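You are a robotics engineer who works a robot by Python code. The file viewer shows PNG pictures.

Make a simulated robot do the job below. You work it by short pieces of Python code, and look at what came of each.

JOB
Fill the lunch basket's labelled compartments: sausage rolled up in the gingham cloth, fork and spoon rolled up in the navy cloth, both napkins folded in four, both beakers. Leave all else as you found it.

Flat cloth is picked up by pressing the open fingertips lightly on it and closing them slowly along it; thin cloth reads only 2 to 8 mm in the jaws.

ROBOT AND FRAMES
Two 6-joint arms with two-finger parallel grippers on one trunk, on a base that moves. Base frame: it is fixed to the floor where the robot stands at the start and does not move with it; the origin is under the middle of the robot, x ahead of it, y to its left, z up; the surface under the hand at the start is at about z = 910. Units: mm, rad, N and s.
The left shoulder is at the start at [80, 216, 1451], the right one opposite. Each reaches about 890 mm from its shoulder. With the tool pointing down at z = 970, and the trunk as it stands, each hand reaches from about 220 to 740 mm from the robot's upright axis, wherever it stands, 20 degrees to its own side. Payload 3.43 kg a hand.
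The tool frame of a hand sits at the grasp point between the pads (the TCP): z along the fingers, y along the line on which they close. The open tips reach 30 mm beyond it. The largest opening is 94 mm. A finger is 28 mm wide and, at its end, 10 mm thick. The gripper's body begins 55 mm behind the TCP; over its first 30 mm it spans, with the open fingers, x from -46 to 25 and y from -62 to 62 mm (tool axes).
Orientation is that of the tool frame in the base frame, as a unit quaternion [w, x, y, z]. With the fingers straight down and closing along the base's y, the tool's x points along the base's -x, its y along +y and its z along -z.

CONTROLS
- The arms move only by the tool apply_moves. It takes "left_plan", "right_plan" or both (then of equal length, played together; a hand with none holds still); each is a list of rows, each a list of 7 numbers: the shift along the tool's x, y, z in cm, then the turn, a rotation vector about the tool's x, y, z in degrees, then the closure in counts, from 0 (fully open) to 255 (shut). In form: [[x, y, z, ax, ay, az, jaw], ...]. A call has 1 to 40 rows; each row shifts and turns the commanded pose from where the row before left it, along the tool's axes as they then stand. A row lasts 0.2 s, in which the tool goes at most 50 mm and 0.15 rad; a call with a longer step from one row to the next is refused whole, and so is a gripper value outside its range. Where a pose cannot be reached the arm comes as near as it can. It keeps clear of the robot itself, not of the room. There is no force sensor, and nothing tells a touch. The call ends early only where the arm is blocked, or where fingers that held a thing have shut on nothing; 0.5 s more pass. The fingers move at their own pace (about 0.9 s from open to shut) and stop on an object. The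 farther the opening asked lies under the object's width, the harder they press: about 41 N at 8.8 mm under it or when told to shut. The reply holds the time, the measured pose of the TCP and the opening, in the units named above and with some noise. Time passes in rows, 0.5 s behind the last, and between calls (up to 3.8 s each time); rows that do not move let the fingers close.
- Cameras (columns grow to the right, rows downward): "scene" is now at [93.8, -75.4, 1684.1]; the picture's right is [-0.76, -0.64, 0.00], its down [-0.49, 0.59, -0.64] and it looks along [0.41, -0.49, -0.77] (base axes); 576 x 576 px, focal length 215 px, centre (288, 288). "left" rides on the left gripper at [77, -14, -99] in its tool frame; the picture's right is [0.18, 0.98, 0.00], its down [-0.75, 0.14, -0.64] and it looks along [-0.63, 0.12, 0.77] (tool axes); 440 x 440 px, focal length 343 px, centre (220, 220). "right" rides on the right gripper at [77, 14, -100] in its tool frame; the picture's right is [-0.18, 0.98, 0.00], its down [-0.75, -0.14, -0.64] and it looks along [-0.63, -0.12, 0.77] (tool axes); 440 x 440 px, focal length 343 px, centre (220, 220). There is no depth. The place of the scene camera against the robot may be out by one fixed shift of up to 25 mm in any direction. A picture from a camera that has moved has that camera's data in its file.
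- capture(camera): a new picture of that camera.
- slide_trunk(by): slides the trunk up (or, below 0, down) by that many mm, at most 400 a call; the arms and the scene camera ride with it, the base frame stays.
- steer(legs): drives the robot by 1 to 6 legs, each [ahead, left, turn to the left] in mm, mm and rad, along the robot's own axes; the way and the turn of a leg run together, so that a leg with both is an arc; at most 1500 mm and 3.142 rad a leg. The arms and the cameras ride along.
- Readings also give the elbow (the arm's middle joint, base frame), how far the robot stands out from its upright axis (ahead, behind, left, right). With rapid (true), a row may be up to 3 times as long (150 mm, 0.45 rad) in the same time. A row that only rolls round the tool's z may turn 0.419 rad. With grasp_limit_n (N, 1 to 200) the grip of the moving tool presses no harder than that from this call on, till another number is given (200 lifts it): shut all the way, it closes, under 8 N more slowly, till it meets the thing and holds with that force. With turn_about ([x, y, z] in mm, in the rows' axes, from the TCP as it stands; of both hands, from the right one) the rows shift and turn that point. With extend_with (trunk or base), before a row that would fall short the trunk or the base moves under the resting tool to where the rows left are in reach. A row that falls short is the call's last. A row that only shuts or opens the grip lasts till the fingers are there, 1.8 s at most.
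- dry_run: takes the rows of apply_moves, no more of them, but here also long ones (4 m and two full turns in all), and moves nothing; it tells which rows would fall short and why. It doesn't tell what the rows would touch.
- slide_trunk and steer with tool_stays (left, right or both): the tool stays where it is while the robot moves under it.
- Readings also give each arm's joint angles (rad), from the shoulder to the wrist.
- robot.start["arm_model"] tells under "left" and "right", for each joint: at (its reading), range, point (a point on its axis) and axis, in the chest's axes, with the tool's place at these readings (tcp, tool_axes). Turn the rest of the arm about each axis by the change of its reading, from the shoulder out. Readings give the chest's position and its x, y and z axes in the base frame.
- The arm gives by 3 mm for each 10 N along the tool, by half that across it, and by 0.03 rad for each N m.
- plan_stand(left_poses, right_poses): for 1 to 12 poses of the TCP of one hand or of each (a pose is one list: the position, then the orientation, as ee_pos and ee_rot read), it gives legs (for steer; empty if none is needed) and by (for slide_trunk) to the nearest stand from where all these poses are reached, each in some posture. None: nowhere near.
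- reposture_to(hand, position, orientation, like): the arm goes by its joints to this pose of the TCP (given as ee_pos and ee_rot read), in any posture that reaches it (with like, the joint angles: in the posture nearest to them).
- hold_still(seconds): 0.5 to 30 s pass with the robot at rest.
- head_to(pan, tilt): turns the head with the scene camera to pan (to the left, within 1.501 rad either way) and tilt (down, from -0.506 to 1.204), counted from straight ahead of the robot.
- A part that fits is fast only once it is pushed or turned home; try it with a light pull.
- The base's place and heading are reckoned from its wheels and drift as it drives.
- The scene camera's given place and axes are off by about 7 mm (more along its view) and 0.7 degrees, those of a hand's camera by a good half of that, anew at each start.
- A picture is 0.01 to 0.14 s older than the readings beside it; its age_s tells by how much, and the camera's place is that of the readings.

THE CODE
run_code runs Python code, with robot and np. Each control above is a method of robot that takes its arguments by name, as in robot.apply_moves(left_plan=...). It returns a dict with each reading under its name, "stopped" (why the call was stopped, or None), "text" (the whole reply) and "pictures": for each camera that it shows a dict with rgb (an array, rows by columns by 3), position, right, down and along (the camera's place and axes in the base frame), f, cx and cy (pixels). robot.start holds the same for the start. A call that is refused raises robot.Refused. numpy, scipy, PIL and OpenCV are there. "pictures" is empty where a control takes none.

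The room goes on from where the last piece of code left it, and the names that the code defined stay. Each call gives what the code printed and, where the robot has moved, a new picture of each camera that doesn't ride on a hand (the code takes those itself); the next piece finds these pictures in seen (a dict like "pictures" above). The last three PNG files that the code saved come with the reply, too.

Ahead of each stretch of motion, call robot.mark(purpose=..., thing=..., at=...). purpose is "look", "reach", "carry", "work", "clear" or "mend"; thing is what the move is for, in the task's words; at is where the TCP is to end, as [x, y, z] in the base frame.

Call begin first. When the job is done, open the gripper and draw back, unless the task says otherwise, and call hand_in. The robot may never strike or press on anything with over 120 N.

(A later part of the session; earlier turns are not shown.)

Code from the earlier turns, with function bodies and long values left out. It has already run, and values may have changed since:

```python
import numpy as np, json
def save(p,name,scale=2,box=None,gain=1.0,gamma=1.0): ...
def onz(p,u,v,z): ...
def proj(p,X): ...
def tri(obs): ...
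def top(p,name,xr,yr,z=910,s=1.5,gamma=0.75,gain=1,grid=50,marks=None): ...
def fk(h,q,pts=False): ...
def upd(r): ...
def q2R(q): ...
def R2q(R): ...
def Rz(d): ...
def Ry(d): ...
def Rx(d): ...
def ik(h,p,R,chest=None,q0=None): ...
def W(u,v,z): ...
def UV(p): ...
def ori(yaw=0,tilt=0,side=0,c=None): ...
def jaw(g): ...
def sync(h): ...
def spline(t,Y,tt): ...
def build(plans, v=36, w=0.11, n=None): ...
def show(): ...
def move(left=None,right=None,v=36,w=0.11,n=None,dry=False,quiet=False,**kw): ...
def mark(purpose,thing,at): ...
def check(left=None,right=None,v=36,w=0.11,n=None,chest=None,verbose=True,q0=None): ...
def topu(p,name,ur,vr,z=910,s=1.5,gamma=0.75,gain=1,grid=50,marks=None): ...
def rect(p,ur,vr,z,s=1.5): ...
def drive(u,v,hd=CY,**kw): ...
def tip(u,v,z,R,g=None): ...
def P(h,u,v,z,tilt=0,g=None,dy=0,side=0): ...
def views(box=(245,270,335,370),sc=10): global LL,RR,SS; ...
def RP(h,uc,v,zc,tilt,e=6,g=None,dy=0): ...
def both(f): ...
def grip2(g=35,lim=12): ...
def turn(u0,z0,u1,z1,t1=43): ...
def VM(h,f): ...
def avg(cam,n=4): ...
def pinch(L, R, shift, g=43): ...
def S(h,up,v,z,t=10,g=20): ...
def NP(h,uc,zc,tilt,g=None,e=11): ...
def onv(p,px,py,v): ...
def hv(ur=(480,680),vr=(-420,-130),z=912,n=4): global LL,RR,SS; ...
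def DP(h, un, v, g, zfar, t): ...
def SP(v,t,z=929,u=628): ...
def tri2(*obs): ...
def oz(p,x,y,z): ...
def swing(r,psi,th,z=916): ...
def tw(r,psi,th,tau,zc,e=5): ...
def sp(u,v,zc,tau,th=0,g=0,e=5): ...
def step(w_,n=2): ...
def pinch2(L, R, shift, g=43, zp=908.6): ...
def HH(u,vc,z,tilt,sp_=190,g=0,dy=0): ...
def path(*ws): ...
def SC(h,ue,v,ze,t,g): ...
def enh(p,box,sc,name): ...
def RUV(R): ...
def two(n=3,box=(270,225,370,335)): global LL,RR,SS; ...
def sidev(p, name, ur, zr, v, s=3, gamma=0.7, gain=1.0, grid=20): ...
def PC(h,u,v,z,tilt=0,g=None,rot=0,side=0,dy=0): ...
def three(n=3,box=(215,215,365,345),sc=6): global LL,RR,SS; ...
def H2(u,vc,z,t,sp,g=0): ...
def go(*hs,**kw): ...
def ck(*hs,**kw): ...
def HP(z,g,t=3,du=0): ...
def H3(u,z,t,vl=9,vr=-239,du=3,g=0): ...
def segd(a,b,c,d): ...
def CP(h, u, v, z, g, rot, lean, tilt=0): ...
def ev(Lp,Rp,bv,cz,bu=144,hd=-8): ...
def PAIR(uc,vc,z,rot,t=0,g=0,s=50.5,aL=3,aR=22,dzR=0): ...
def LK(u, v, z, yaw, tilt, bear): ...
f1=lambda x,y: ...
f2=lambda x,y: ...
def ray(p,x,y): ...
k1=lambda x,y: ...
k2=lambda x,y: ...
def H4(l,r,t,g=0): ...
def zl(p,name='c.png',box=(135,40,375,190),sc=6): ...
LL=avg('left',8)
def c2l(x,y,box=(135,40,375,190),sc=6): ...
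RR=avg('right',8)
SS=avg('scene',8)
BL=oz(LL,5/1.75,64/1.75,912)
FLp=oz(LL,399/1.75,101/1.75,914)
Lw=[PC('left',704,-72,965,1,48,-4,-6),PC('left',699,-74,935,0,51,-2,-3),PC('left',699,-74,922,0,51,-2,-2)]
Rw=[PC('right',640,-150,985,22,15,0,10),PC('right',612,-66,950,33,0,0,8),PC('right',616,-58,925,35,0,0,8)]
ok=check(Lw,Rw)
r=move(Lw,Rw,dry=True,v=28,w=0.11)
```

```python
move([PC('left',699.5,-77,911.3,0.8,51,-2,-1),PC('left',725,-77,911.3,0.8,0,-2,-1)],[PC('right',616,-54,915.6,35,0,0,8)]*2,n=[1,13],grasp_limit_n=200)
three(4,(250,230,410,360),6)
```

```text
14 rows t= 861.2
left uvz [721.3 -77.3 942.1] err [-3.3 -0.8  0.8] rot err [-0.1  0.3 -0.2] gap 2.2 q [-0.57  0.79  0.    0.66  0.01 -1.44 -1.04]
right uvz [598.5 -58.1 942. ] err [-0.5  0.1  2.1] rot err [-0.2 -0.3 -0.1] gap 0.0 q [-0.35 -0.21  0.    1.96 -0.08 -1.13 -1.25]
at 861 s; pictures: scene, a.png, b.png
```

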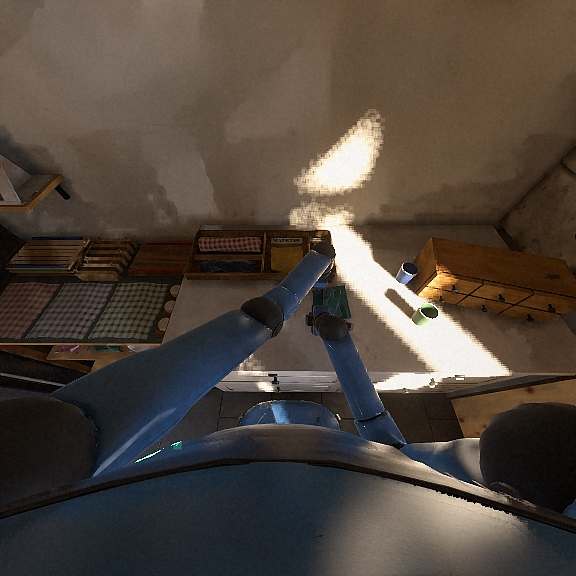

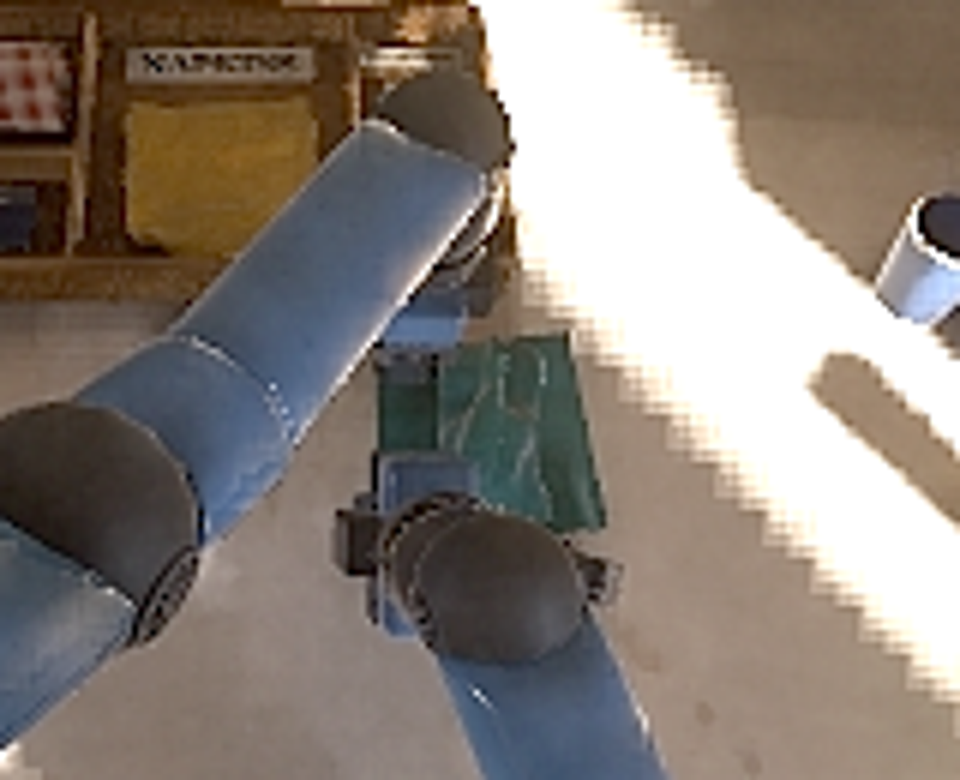

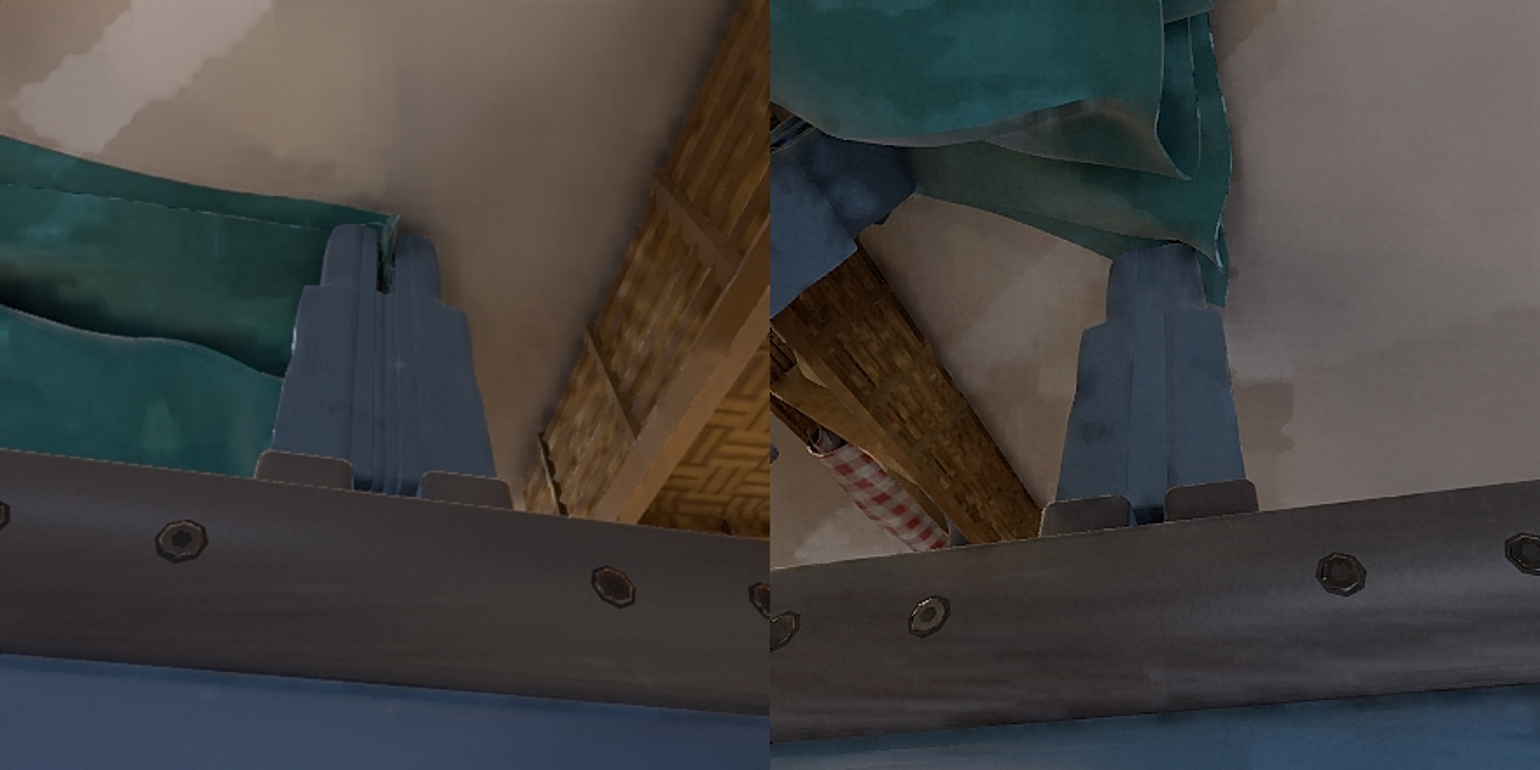

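```python
Lw=[PC('left',722,-76,914,0.8,0,-2,-2),PC('left',722,-60,925,2,0,-2,-8),PC('left',724,-35,935,3,0,-2,-14),PC('left',724,-35,935,3,0,-2,-14)]
Rw=[PC('right',604,-50,940,35,0,0,8),PC('right',620,-110,980,28,15,0,8),PC('right',705,-180,975,10,36,0,6),PC('right',732,-180,945,1,40,2,5)]
print([ev(a,b,34,1450,bu=143)[:2] for a,b in zip(Lw,Rw)])
ok=check(Lw,Rw); r=move(Lw,Rw,dry=True,v=28,w=0.11)
if ok and 'every row' in r['text']:
    mark('mend','teal napkin (right end of its fold)',Rw[-1][0])
    move(Lw,Rw,v=[16,30,30,20],w=0.11)
    three(4,(250,230,410,360),6)
    topu(RR,'c.png',(640,800),(-260,-100),z=914,s=6,gamma=0.6,gain=1.3,grid=10)
```

```text
[(array([0., 0.]), array([158., 156., 249., 168.])), (array([0., 0.]), array([202., 179., 236., 162.])), (array([0., 0.]), array([236., 224., 236., 184.])), (array([0., 0.]), array([223., 221., 219., 176.]))]
left 10 rows; bad [] [] qmin [-0.57  0.56  0.    0.63  0.01 -1.54 -1.18] qmax [-0.43  0.81  0.    1.12  0.21 -1.41 -1.04] maxstep 0.09 elbow zmin 1164
right 10 rows; bad [] [] qmin [-0.38 -0.23  0.    1.36 -0.09 -1.82 -1.62] qmax [ 0.05  0.45  0.    2.14  0.13 -1.12 -1.23] maxstep 0.18 elbow zmin 1086
11 rows; every row is in reach
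12 rows t= 864.1
left uvz [721.6 -28.4 963.4] err [-1.2 -0.7 -0.7] rot err [-0.1  0.2  0.1] gap 2.2 q [-0.43  0.56  0.    1.13  0.21 -1.55 -1.17]
right uvz [ 731.5 -183.8  973.5] err [-0.1 -1.2 -1.4] rot err [-0.1  0.5  0.1] gap 38.9 q [ 0.04  0.45  0.    1.36  0.09 -1.8  -1.62]
at 864 s; pictures: scene, a.png, b.png, c.png
```

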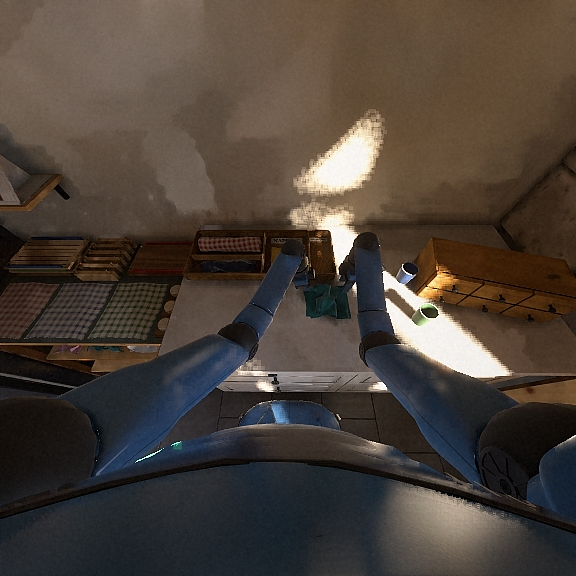

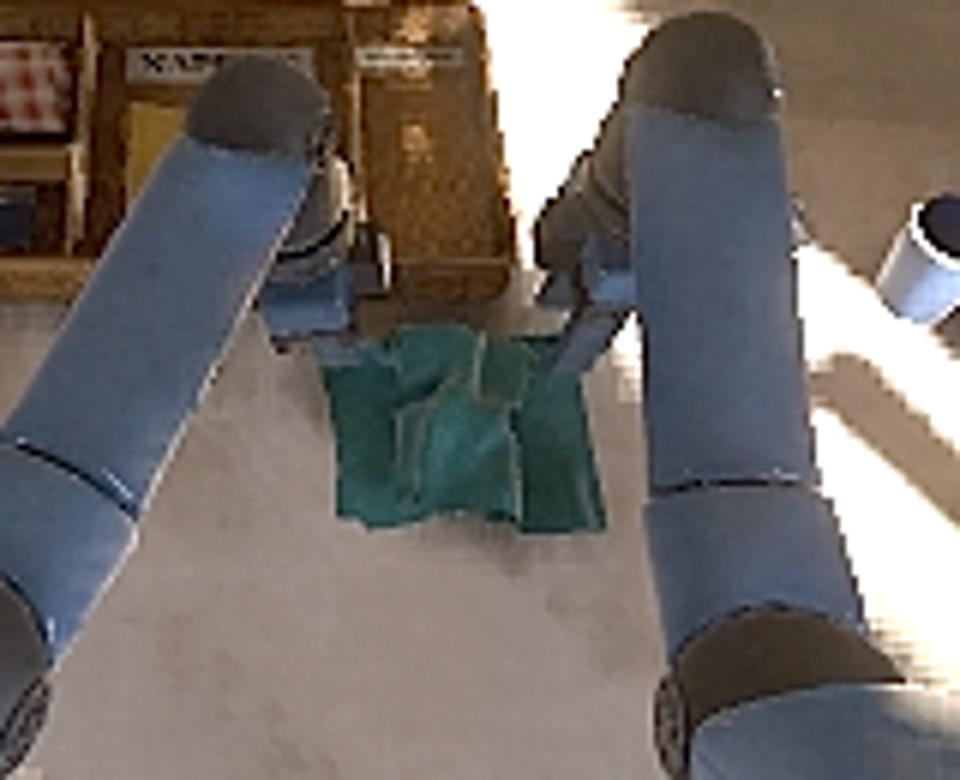

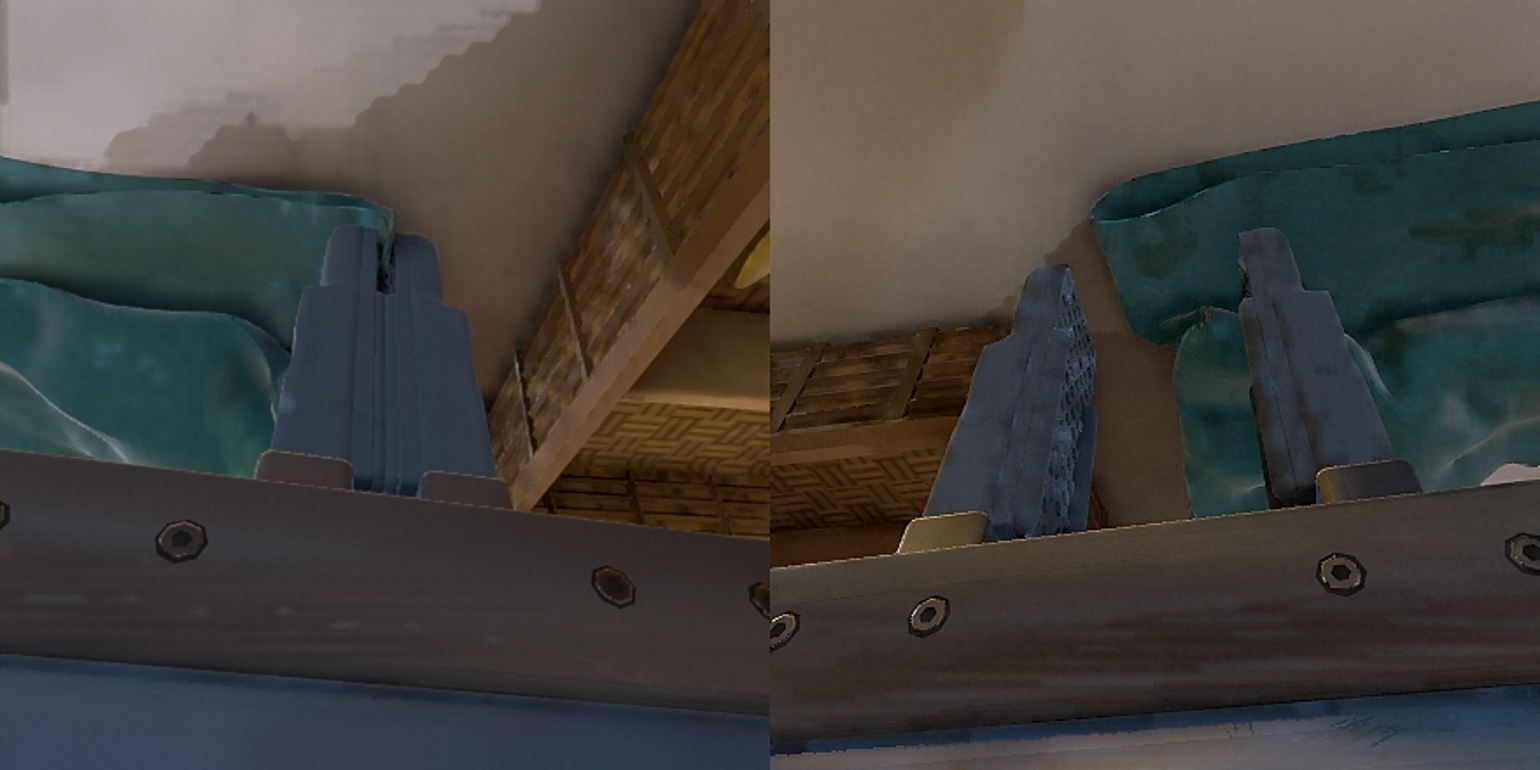

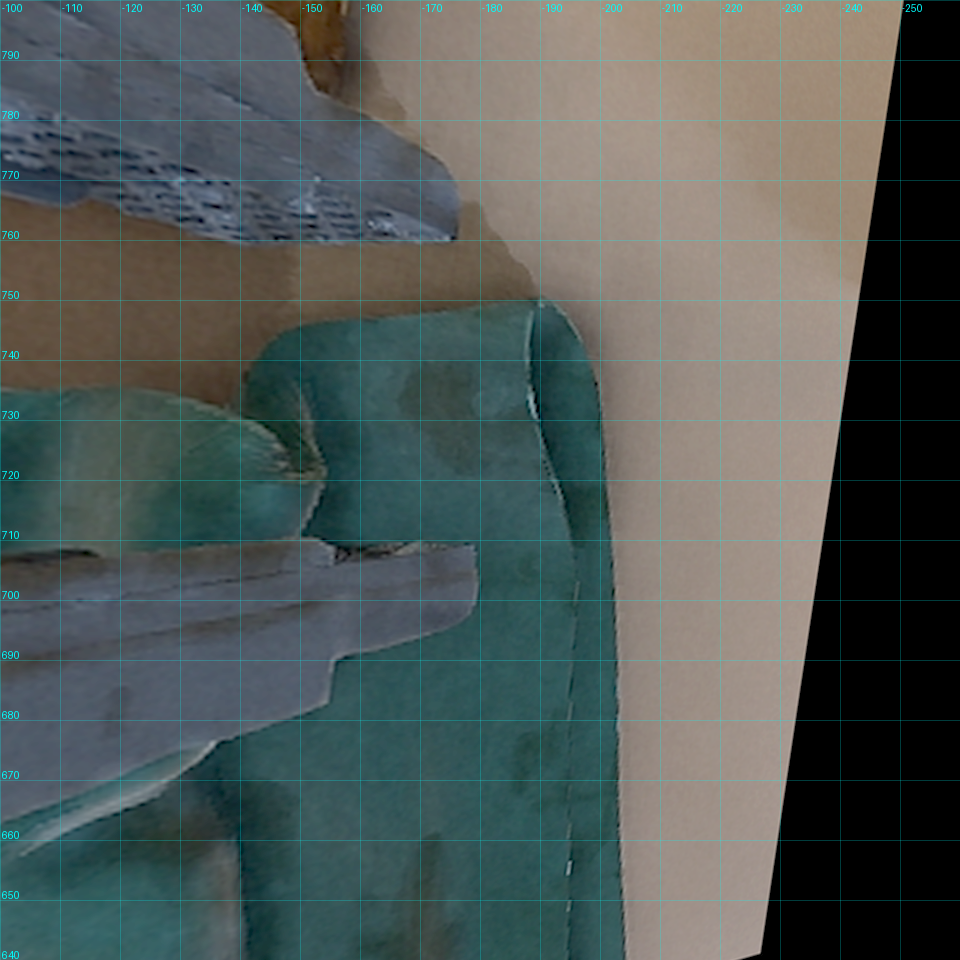

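```python
Rw=[PC('right',738,-183,925,0,33,3,3),PC('right',738,-183,911.3,0,33,3,2)]
ok=check(None,Rw)
if ok:
    move(None,Rw,n=[2,3])
    move(None,[PC('right',722,-184,911.3,0,0,3,2)],n=[9],grasp_limit_n=200)
    three(4,(250,230,410,360),6)
```

```text
right 2 rows; bad [] [] qmin [ 0.02  0.45  0.    1.22  0.04 -1.8  -1.64] qmax [ 0.04  0.47  0.    1.36  0.09 -1.7  -1.62] maxstep 0.1 elbow zmin 1139
5 rows t= 865.3
left uvz [721.2 -28.2 963.6] err [-1.5 -0.5 -0.5] rot err [-0.1  0.2  0.1] gap 2.2 q [-0.43  0.56  0.    1.13  0.21 -1.55 -1.17]
right uvz [ 737.3 -184.8  941.8] err [-0.8 -0.7  0.5] rot err [0.  0.2 0.1] gap 33.7 q [ 0.02  0.47  0.    1.23  0.04 -1.7  -1.64]
9 rows t= 868.2
left uvz [721.1 -28.2 963.6] err [-1.6 -0.5 -0.5] rot err [-0.1  0.2  0.1] gap 2.2 q [-0.43  0.56  0.    1.13  0.21 -1.55 -1.17]
right uvz [ 721.8 -185.3  941.8] err [-0.2 -0.3  0.5] rot err [0.1 0.1 0.2] gap 1.9 q [ 0.02  0.42  0.    1.31  0.04 -1.73 -1.64]
at 868 s; pictures: scene, a.png, b.png
```

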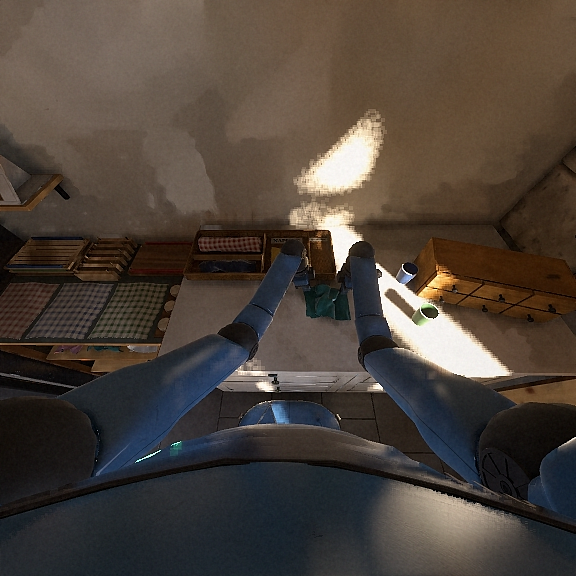

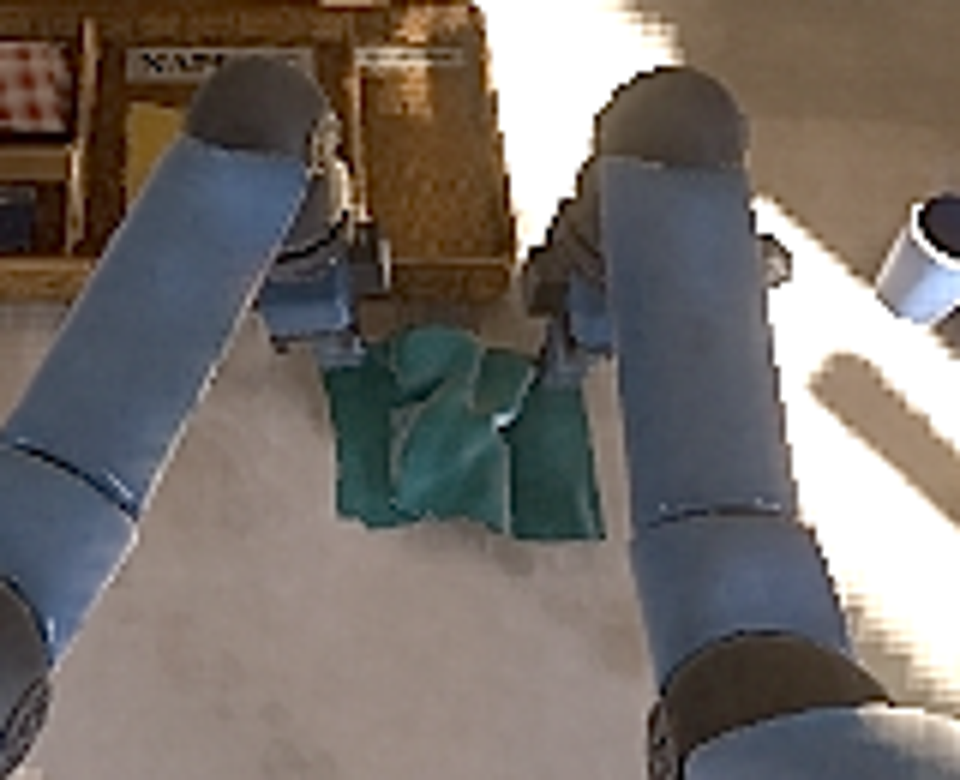

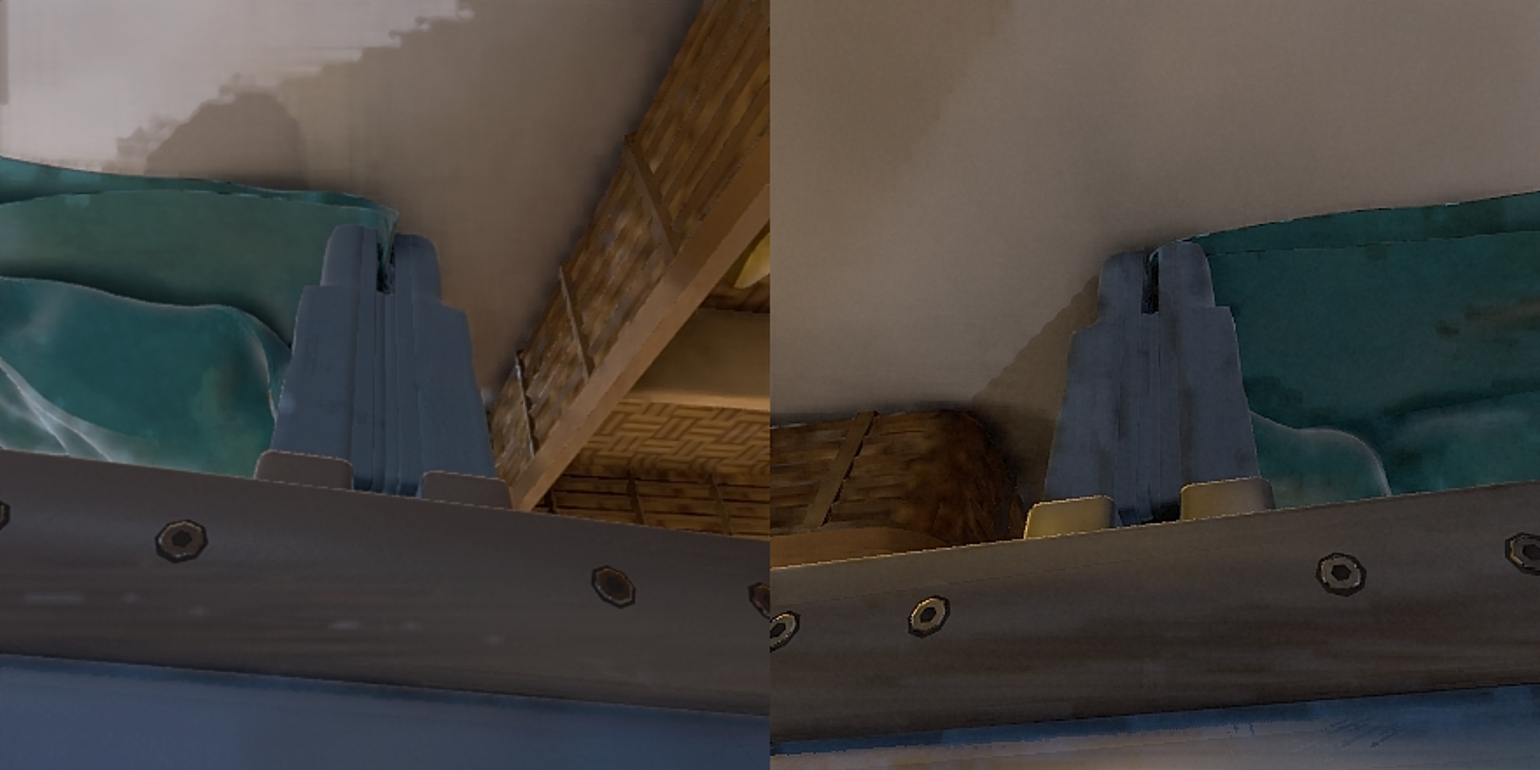

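```python
Lw=[PC('left',712,-18,960,3,0,-1,-10),PC('left',670,20,1010,14,0,0,-3),PC('left',592,39,1072,30,0,0,0)]
Rw=[PC('right',712,-195,955,3,0,1,2),PC('right',670,-210,1010,14,0,0,1),PC('right',592,-214,1072,30,0,0,0)]
ok=check(Lw,Rw); r=move(Lw,Rw,dry=True,v=22,w=0.1)
if ok and 'every row' in r['text']:
    mark('mend','teal napkin (spread the strip)',Rw[-1][0])
    move(Lw,Rw,v=20,w=0.1)
    robot.hold_still(seconds=1.0)
    three(4,(240,220,400,360),6)
```

```text
left 8 rows; bad [] [] qmin [-0.69  0.09  0.    1.13 -0.34 -1.86 -1.18] qmax [-0.43  0.56  0.    2.21  0.21 -1.54 -1.06] maxstep 0.19 elbow zmin 1092
right 8 rows; bad [] [] qmin [ 0.02 -0.11  0.    1.3   0.04 -1.89 -1.66] qmax [ 0.12  0.42  0.    2.43  0.06 -1.73 -1.62] maxstep 0.19 elbow zmin 1086
12 rows; every row is in reach
13 rows t= 871.4
left uvz [ 575.4   39.  1096.9] err [-1.6 -0.  -1.1] rot err [-0.3  0.  -0.1] gap 2.2 q [-0.69  0.08  0.    2.22 -0.34 -1.86 -1.05]
right uvz [ 577.2 -214.7 1097.6] err [ 0.2 -0.7 -0.4] rot err [0.1 0.1 0.2] gap 1.9 q [ 0.13 -0.11  0.    2.43  0.06 -1.8  -1.66]
at 873 s; pictures: scene, a.png, b.png
```

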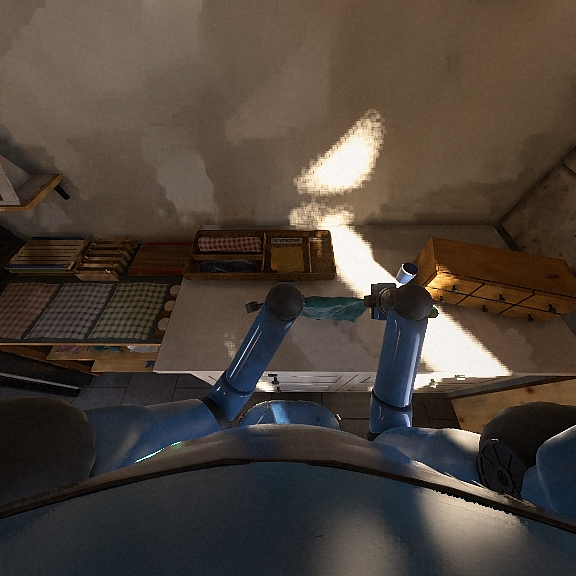

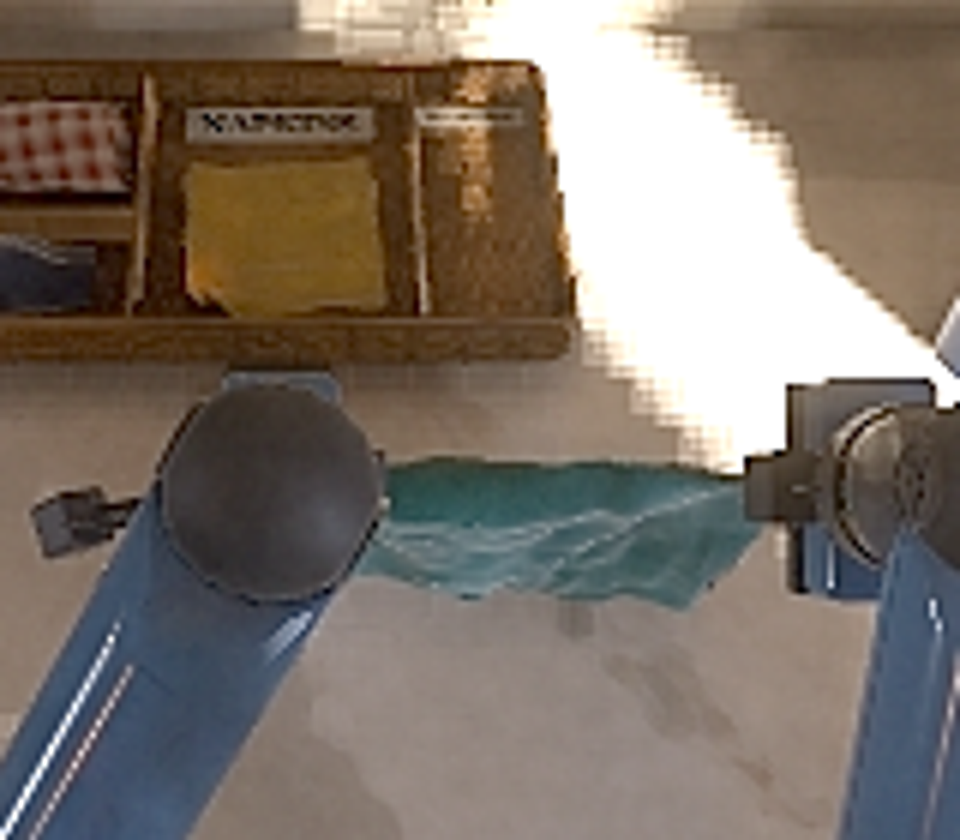

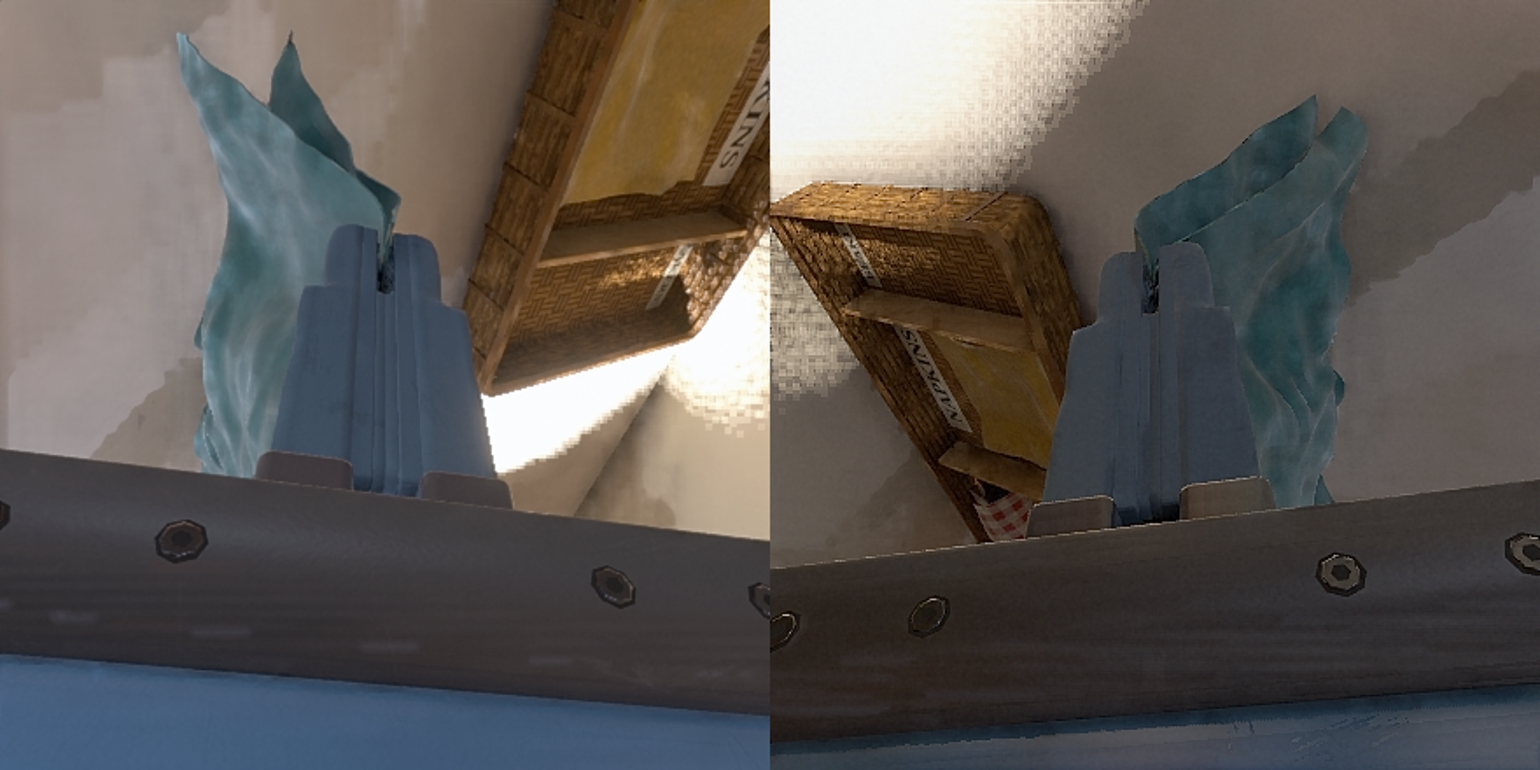

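```python
for nm,(p,x,y) in dict(TL=(LL,180,33),BL=(LL,291,32),BR=(RR,1315-770,96),TR=(RR,1343-770,107)).items():
    print(nm,[oz(p,x/1.75,y/1.75,z) for z in (935,945,955)])
SS=avg('scene',8)
print('scene right corner',[oz(SS,240+690/6,220+608/6,z) for z in (935,945,955)])
print(UV(LL['position']),UV(RR['position']))
```

```text
TL [array([581.5,  59.4, 935. ]), array([578.8,  61.7, 945. ]), array([576. ,  63.9, 955. ])]
BL [array([623.6,  63. , 935. ]), array([619.1,  65.1, 945. ]), array([614.6,  67.2, 955. ])]
BR [array([ 597.5, -219.6,  935. ]), array([ 594.1, -222.6,  945. ]), array([ 590.7, -225.7,  955. ])]
TR [array([ 586.6, -215.2,  935. ]), array([ 583.6, -218.5,  945. ]), array([ 580.7, -221.8,  955. ])]
scene right corner [array([ 585.2, -214.7,  935. ]), array([ 580.8, -211.4,  945. ]), array([ 576.3, -208. ,  955. ])]
[ 515.26012196  113.64282058 1177.46287863] [ 515.58343342 -294.3982225  1177.49431925]
at 873 s; pictures: none, as the robot has not moved
```

```python
def HH(u,z,t,g=0): return (PC('left',u,39,z,t,g,0,0),PC('right',u,-215,z,t,g,0,0))
hs=[HH(580,1048,26),HH(588,1034,23),HH(630,1026,19),HH(682,985,10),HH(735,936,2),HH(743,918,0)]
ok=ck(*hs); r=go(*hs,dry=True,v=14)
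if ok and 'every row' in r['text']:
    mark('work','teal napkin (lay the strip flat)',hs[-1][1][0])
    go(*hs,v=[14,8,14,16,16,10])
    three(4,(240,220,400,360),6)
    topu(SS,'c.png',(560,820),(-280,120),z=913,s=3.2,gamma=0.6,gain=1.2,grid=20)
```

```text
left 10 rows; bad [] [] qmin [-0.69  0.06  0.    0.97 -0.34 -1.87 -1.19] qmax [-0.38  0.63  0.    2.22 -0.   -1.6  -1.03] maxstep 0.19 elbow zmin 1090
right 10 rows; bad [] [] qmin [ 0.06 -0.13  0.    1.22  0.   -1.88 -1.67] qmax [ 0.12  0.49  0.    2.43  0.06 -1.71 -1.63] maxstep 0.19 elbow zmin 1085
21 rows; every row is in reach
22 rows t= 877.4
left uvz [741.7  38.3 946.8] err [-1.3 -0.7 -1.2] rot err [-0.2 -0.2 -0. ] gap 2.2 q [-0.38  0.62  0.    0.98  0.   -1.6  -1.19]
right uvz [ 742.8 -215.7  947. ] err [-0.2 -0.7 -1. ] rot err [ 0.1 -0.2 -0.1] gap 1.9 q [ 0.07  0.48  0.    1.22  0.   -1.7  -1.63]
at 877 s; pictures: scene, a.png, b.png, c.png
```

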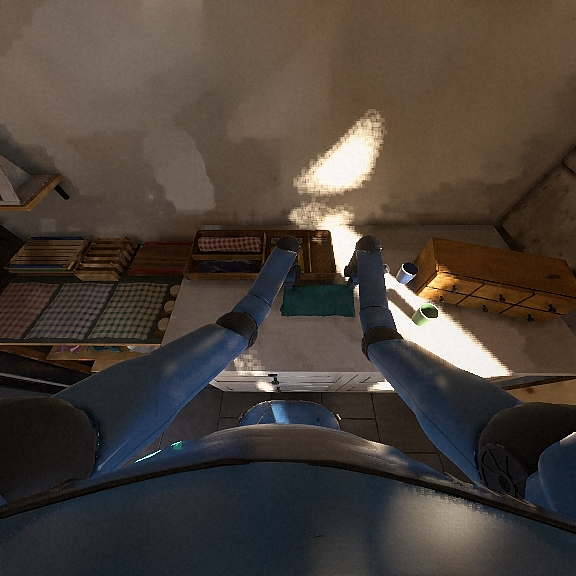

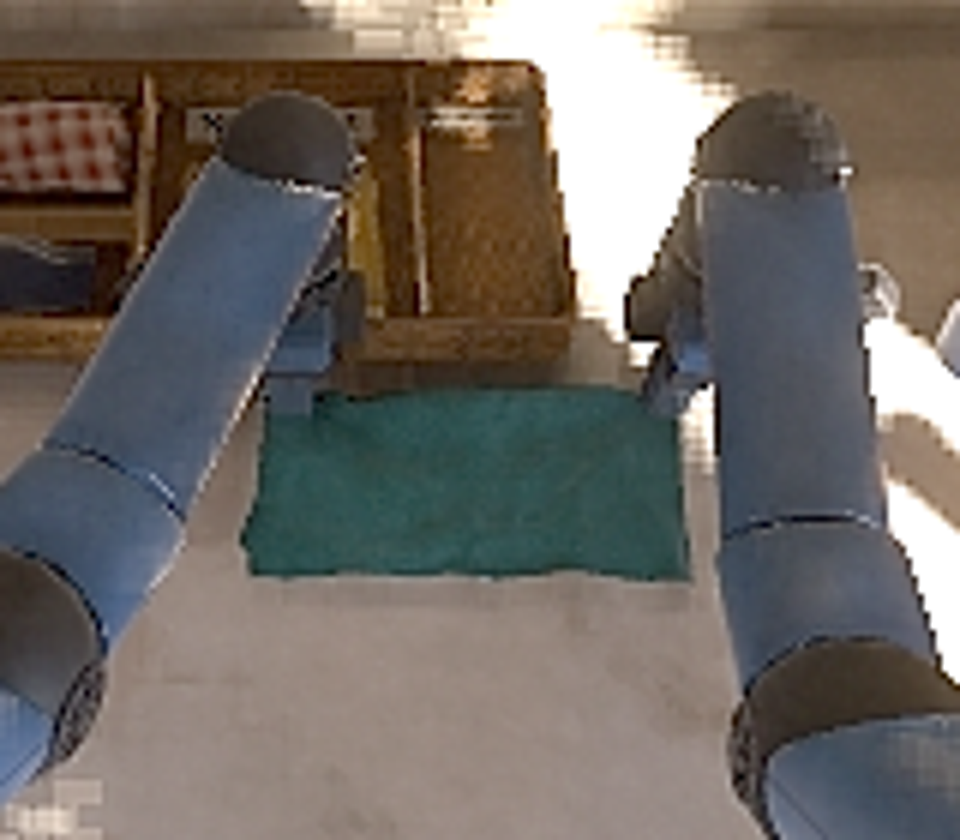

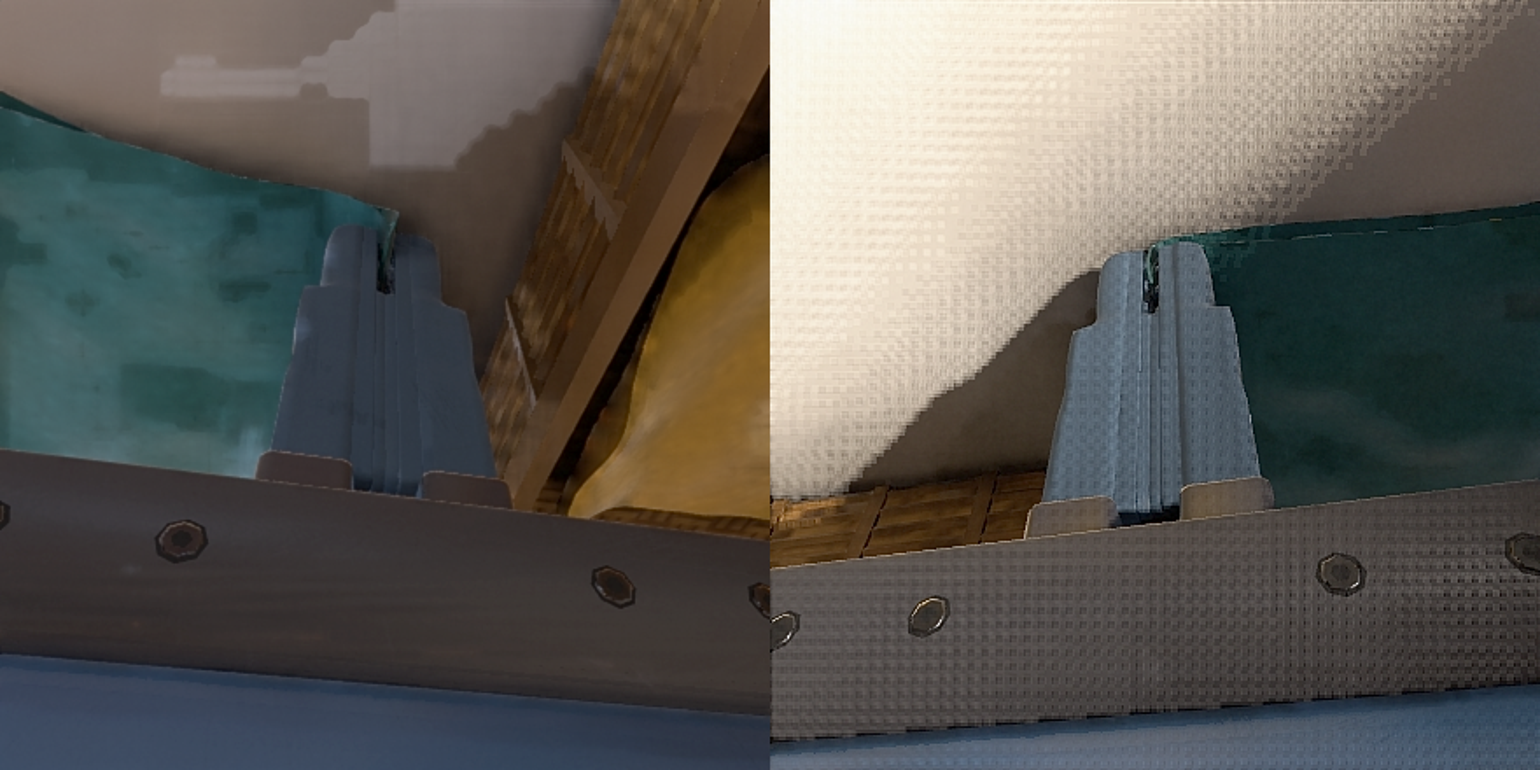

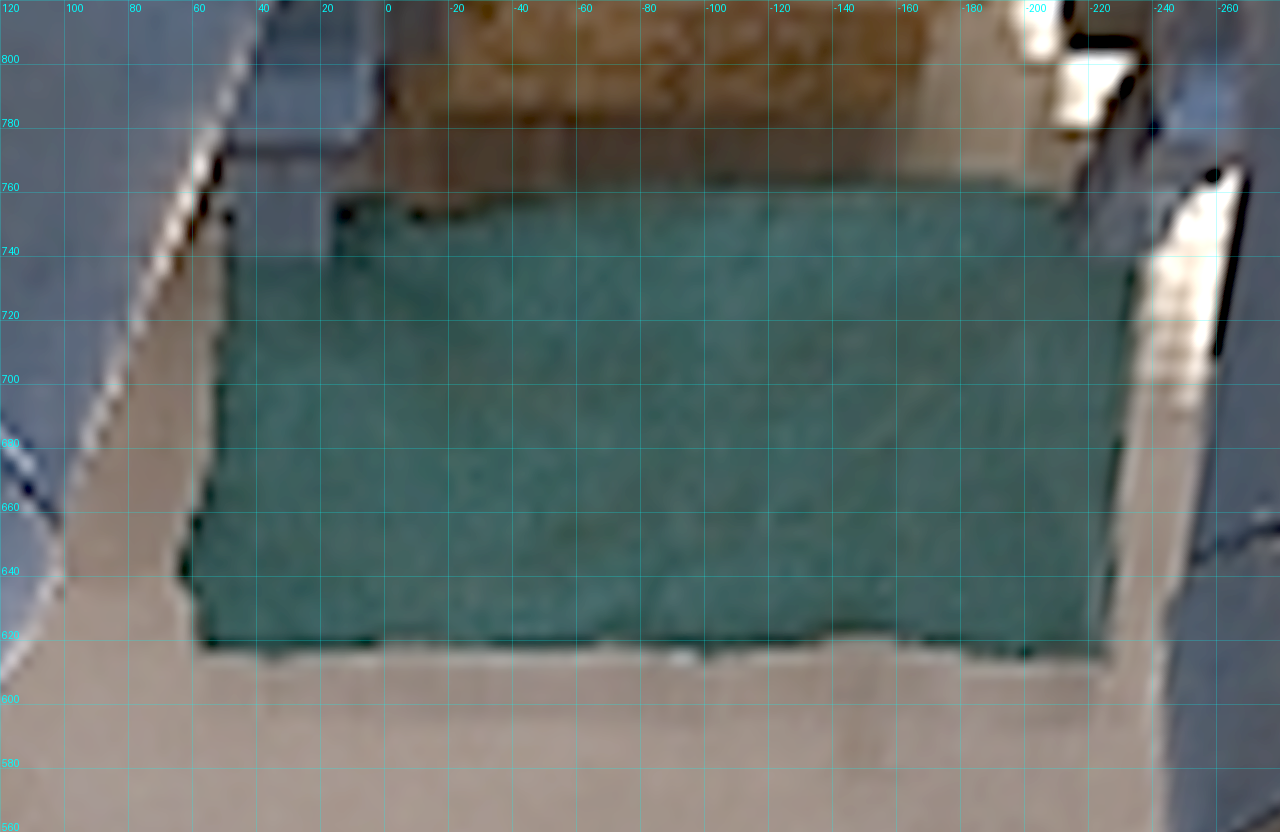

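```python
SS=avg('scene',16)
topu(SS,'a.png',(590,760),(-40,100),z=913,s=6,gamma=0.6,gain=1.5,grid=20)
LL=avg('left',8); topu(LL,'b.png',(590,760),(-40,100),z=913,s=6,gamma=0.6,gain=1.5,grid=20)
```

```text
at 877 s; pictures: a.png, b.png
```

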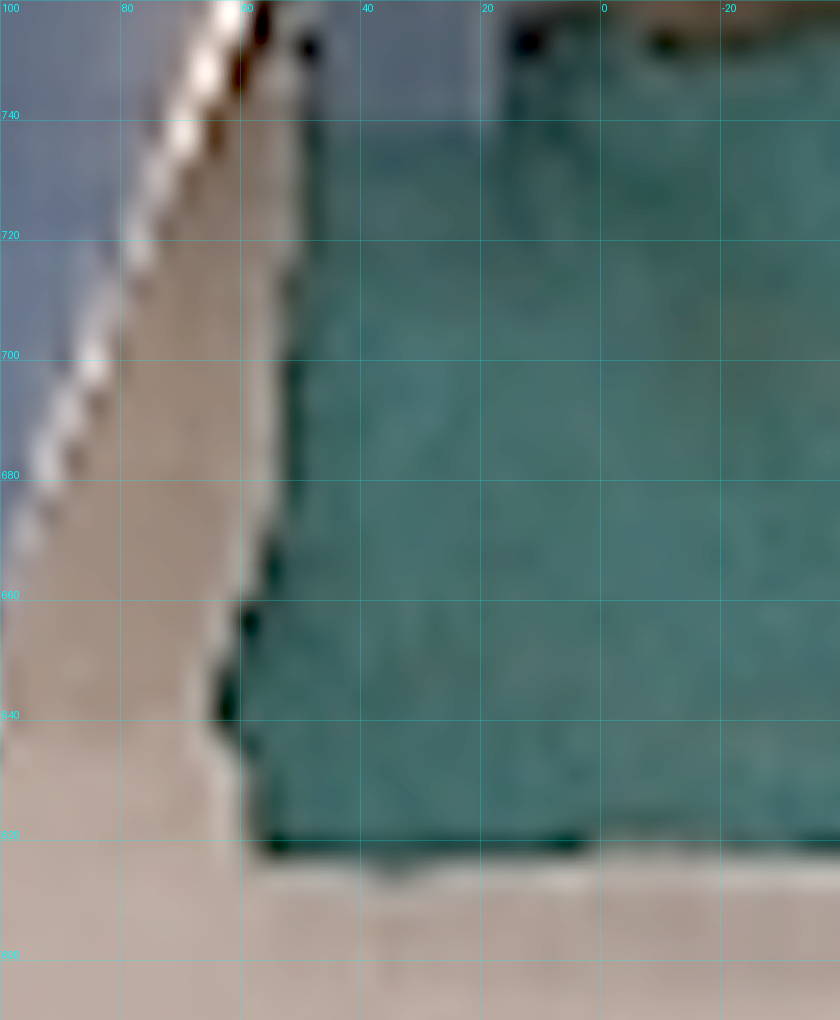

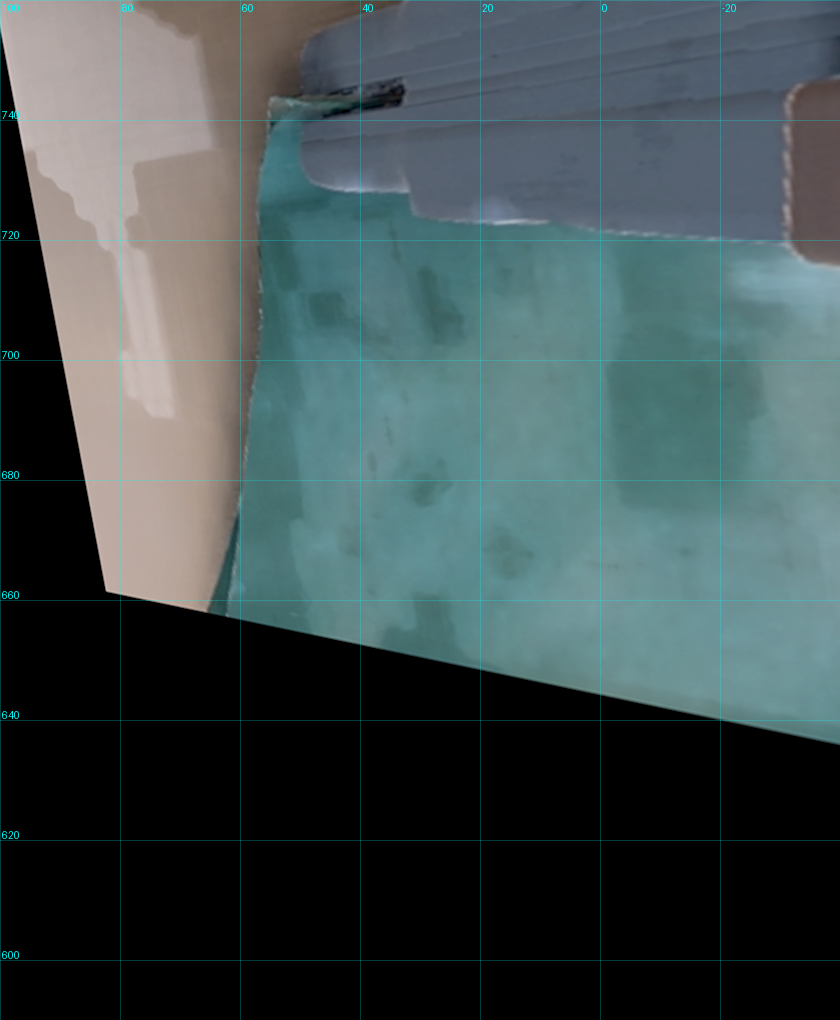

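```python
c0=(687,-83); ro=-92
hs=[HH(743,918,0,14),HH(740,950,0,16),
    (PC('left',730,10,985,4,40,-25,0),PC('right',690,-185,985,4,40,-28,8)),
    (PC('left',728,-40,985,2,60,-60,2),PC('right',642,-125,985,2,60,-62,17)),
    PAIR(*c0,965,ro,0,70,dzR=3)]
print([ev(a,b,34,1450,bu=143)[:2] for a,b in hs]); print(ev(*PAIR(*c0,909,ro,0,70),34,1450,bu=143))
ok=ck(*hs); r=go(*hs,dry=True,v=30,w=0.12,n=[2,2,1,1,1])
if ok and 'every row' in r['text']:
    mark('clear','teal napkin',hs[1][0][0])
    go(*hs[:2],v=20,n=[2,2],quiet=True)
    S7=avg('scene',8); topu(S7,'c.png',(560,820),(-280,120),z=913,s=3.2,gamma=0.6,gain=1.2,grid=20)
    L7=avg('left',4); R7=avg('right',4)
    mark('reach','teal napkin (centre line of the strip)',PAIR(*c0,910,ro)[0][0])
    go(*hs[2:],v=30,w=0.12)
    LL=avg('left',6); RR=avg('right',6)
    topu(LL,'a.png',(580,790),(-260,100),z=915,s=3.6,gamma=0.6,gain=1.2,grid=20)
    topu(RR,'b.png',(580,790),(-260,100),z=913,s=3.6,gamma=0.6,gain=1.2,grid=20)
```

```text
[(array([0., 0.]), array([253., 254., 253., 254.])), (array([0., 0.]), array([253., 254., 253., 254.])), (array([0., 0.]), array([230., 228., 230., 211.])), (array([0., 0.]), array([168., 164., 180., 143.])), (array([0., 0.]), array([ 96.,  96., 177., 130.]))]
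(array([0., 0.]), array([112., 112., 177., 130.]), array([-0.59,  0.86,  0.  ,  0.51, -0.03, -1.33, -2.58]), array([-0.31, -0.03,  0.  ,  1.85, -0.13, -1.45,  0.33]))
left 19 rows; bad [] [] qmin [-0.58  0.58  0.    0.81 -0.03 -1.79 -2.6 ] qmax [-0.38  0.8   0.    1.27 -0.   -1.57 -1.19] maxstep 0.12 elbow zmin 1168
right 19 rows; bad [] [] qmin [-0.31  0.01  0.    1.22 -0.13 -1.91 -1.63] qmax [ 0.07  0.49  0.    2.02  0.12 -1.64  0.32] maxstep 0.14 elbow zmin 1088
20 rows; every row is in reach
16 rows t= 888.3
left uvz [734.5 -85.2 994.3] err [-1.4 -0.5 -0.7] rot err [-0.1 -0.1  0. ] gap 70.7 q [-0.59  0.79  0.    0.82 -0.03 -1.57 -2.59]
right uvz [624.6 -81.9 994.6] err [-0.7 -1.  -1.2] rot err [-0.1 -0.2  0.3] gap 71.0 q [-0.31  0.    0.    2.   -0.13 -1.63  0.31]
at 888 s; pictures: scene, c.png, a.png, b.png
```

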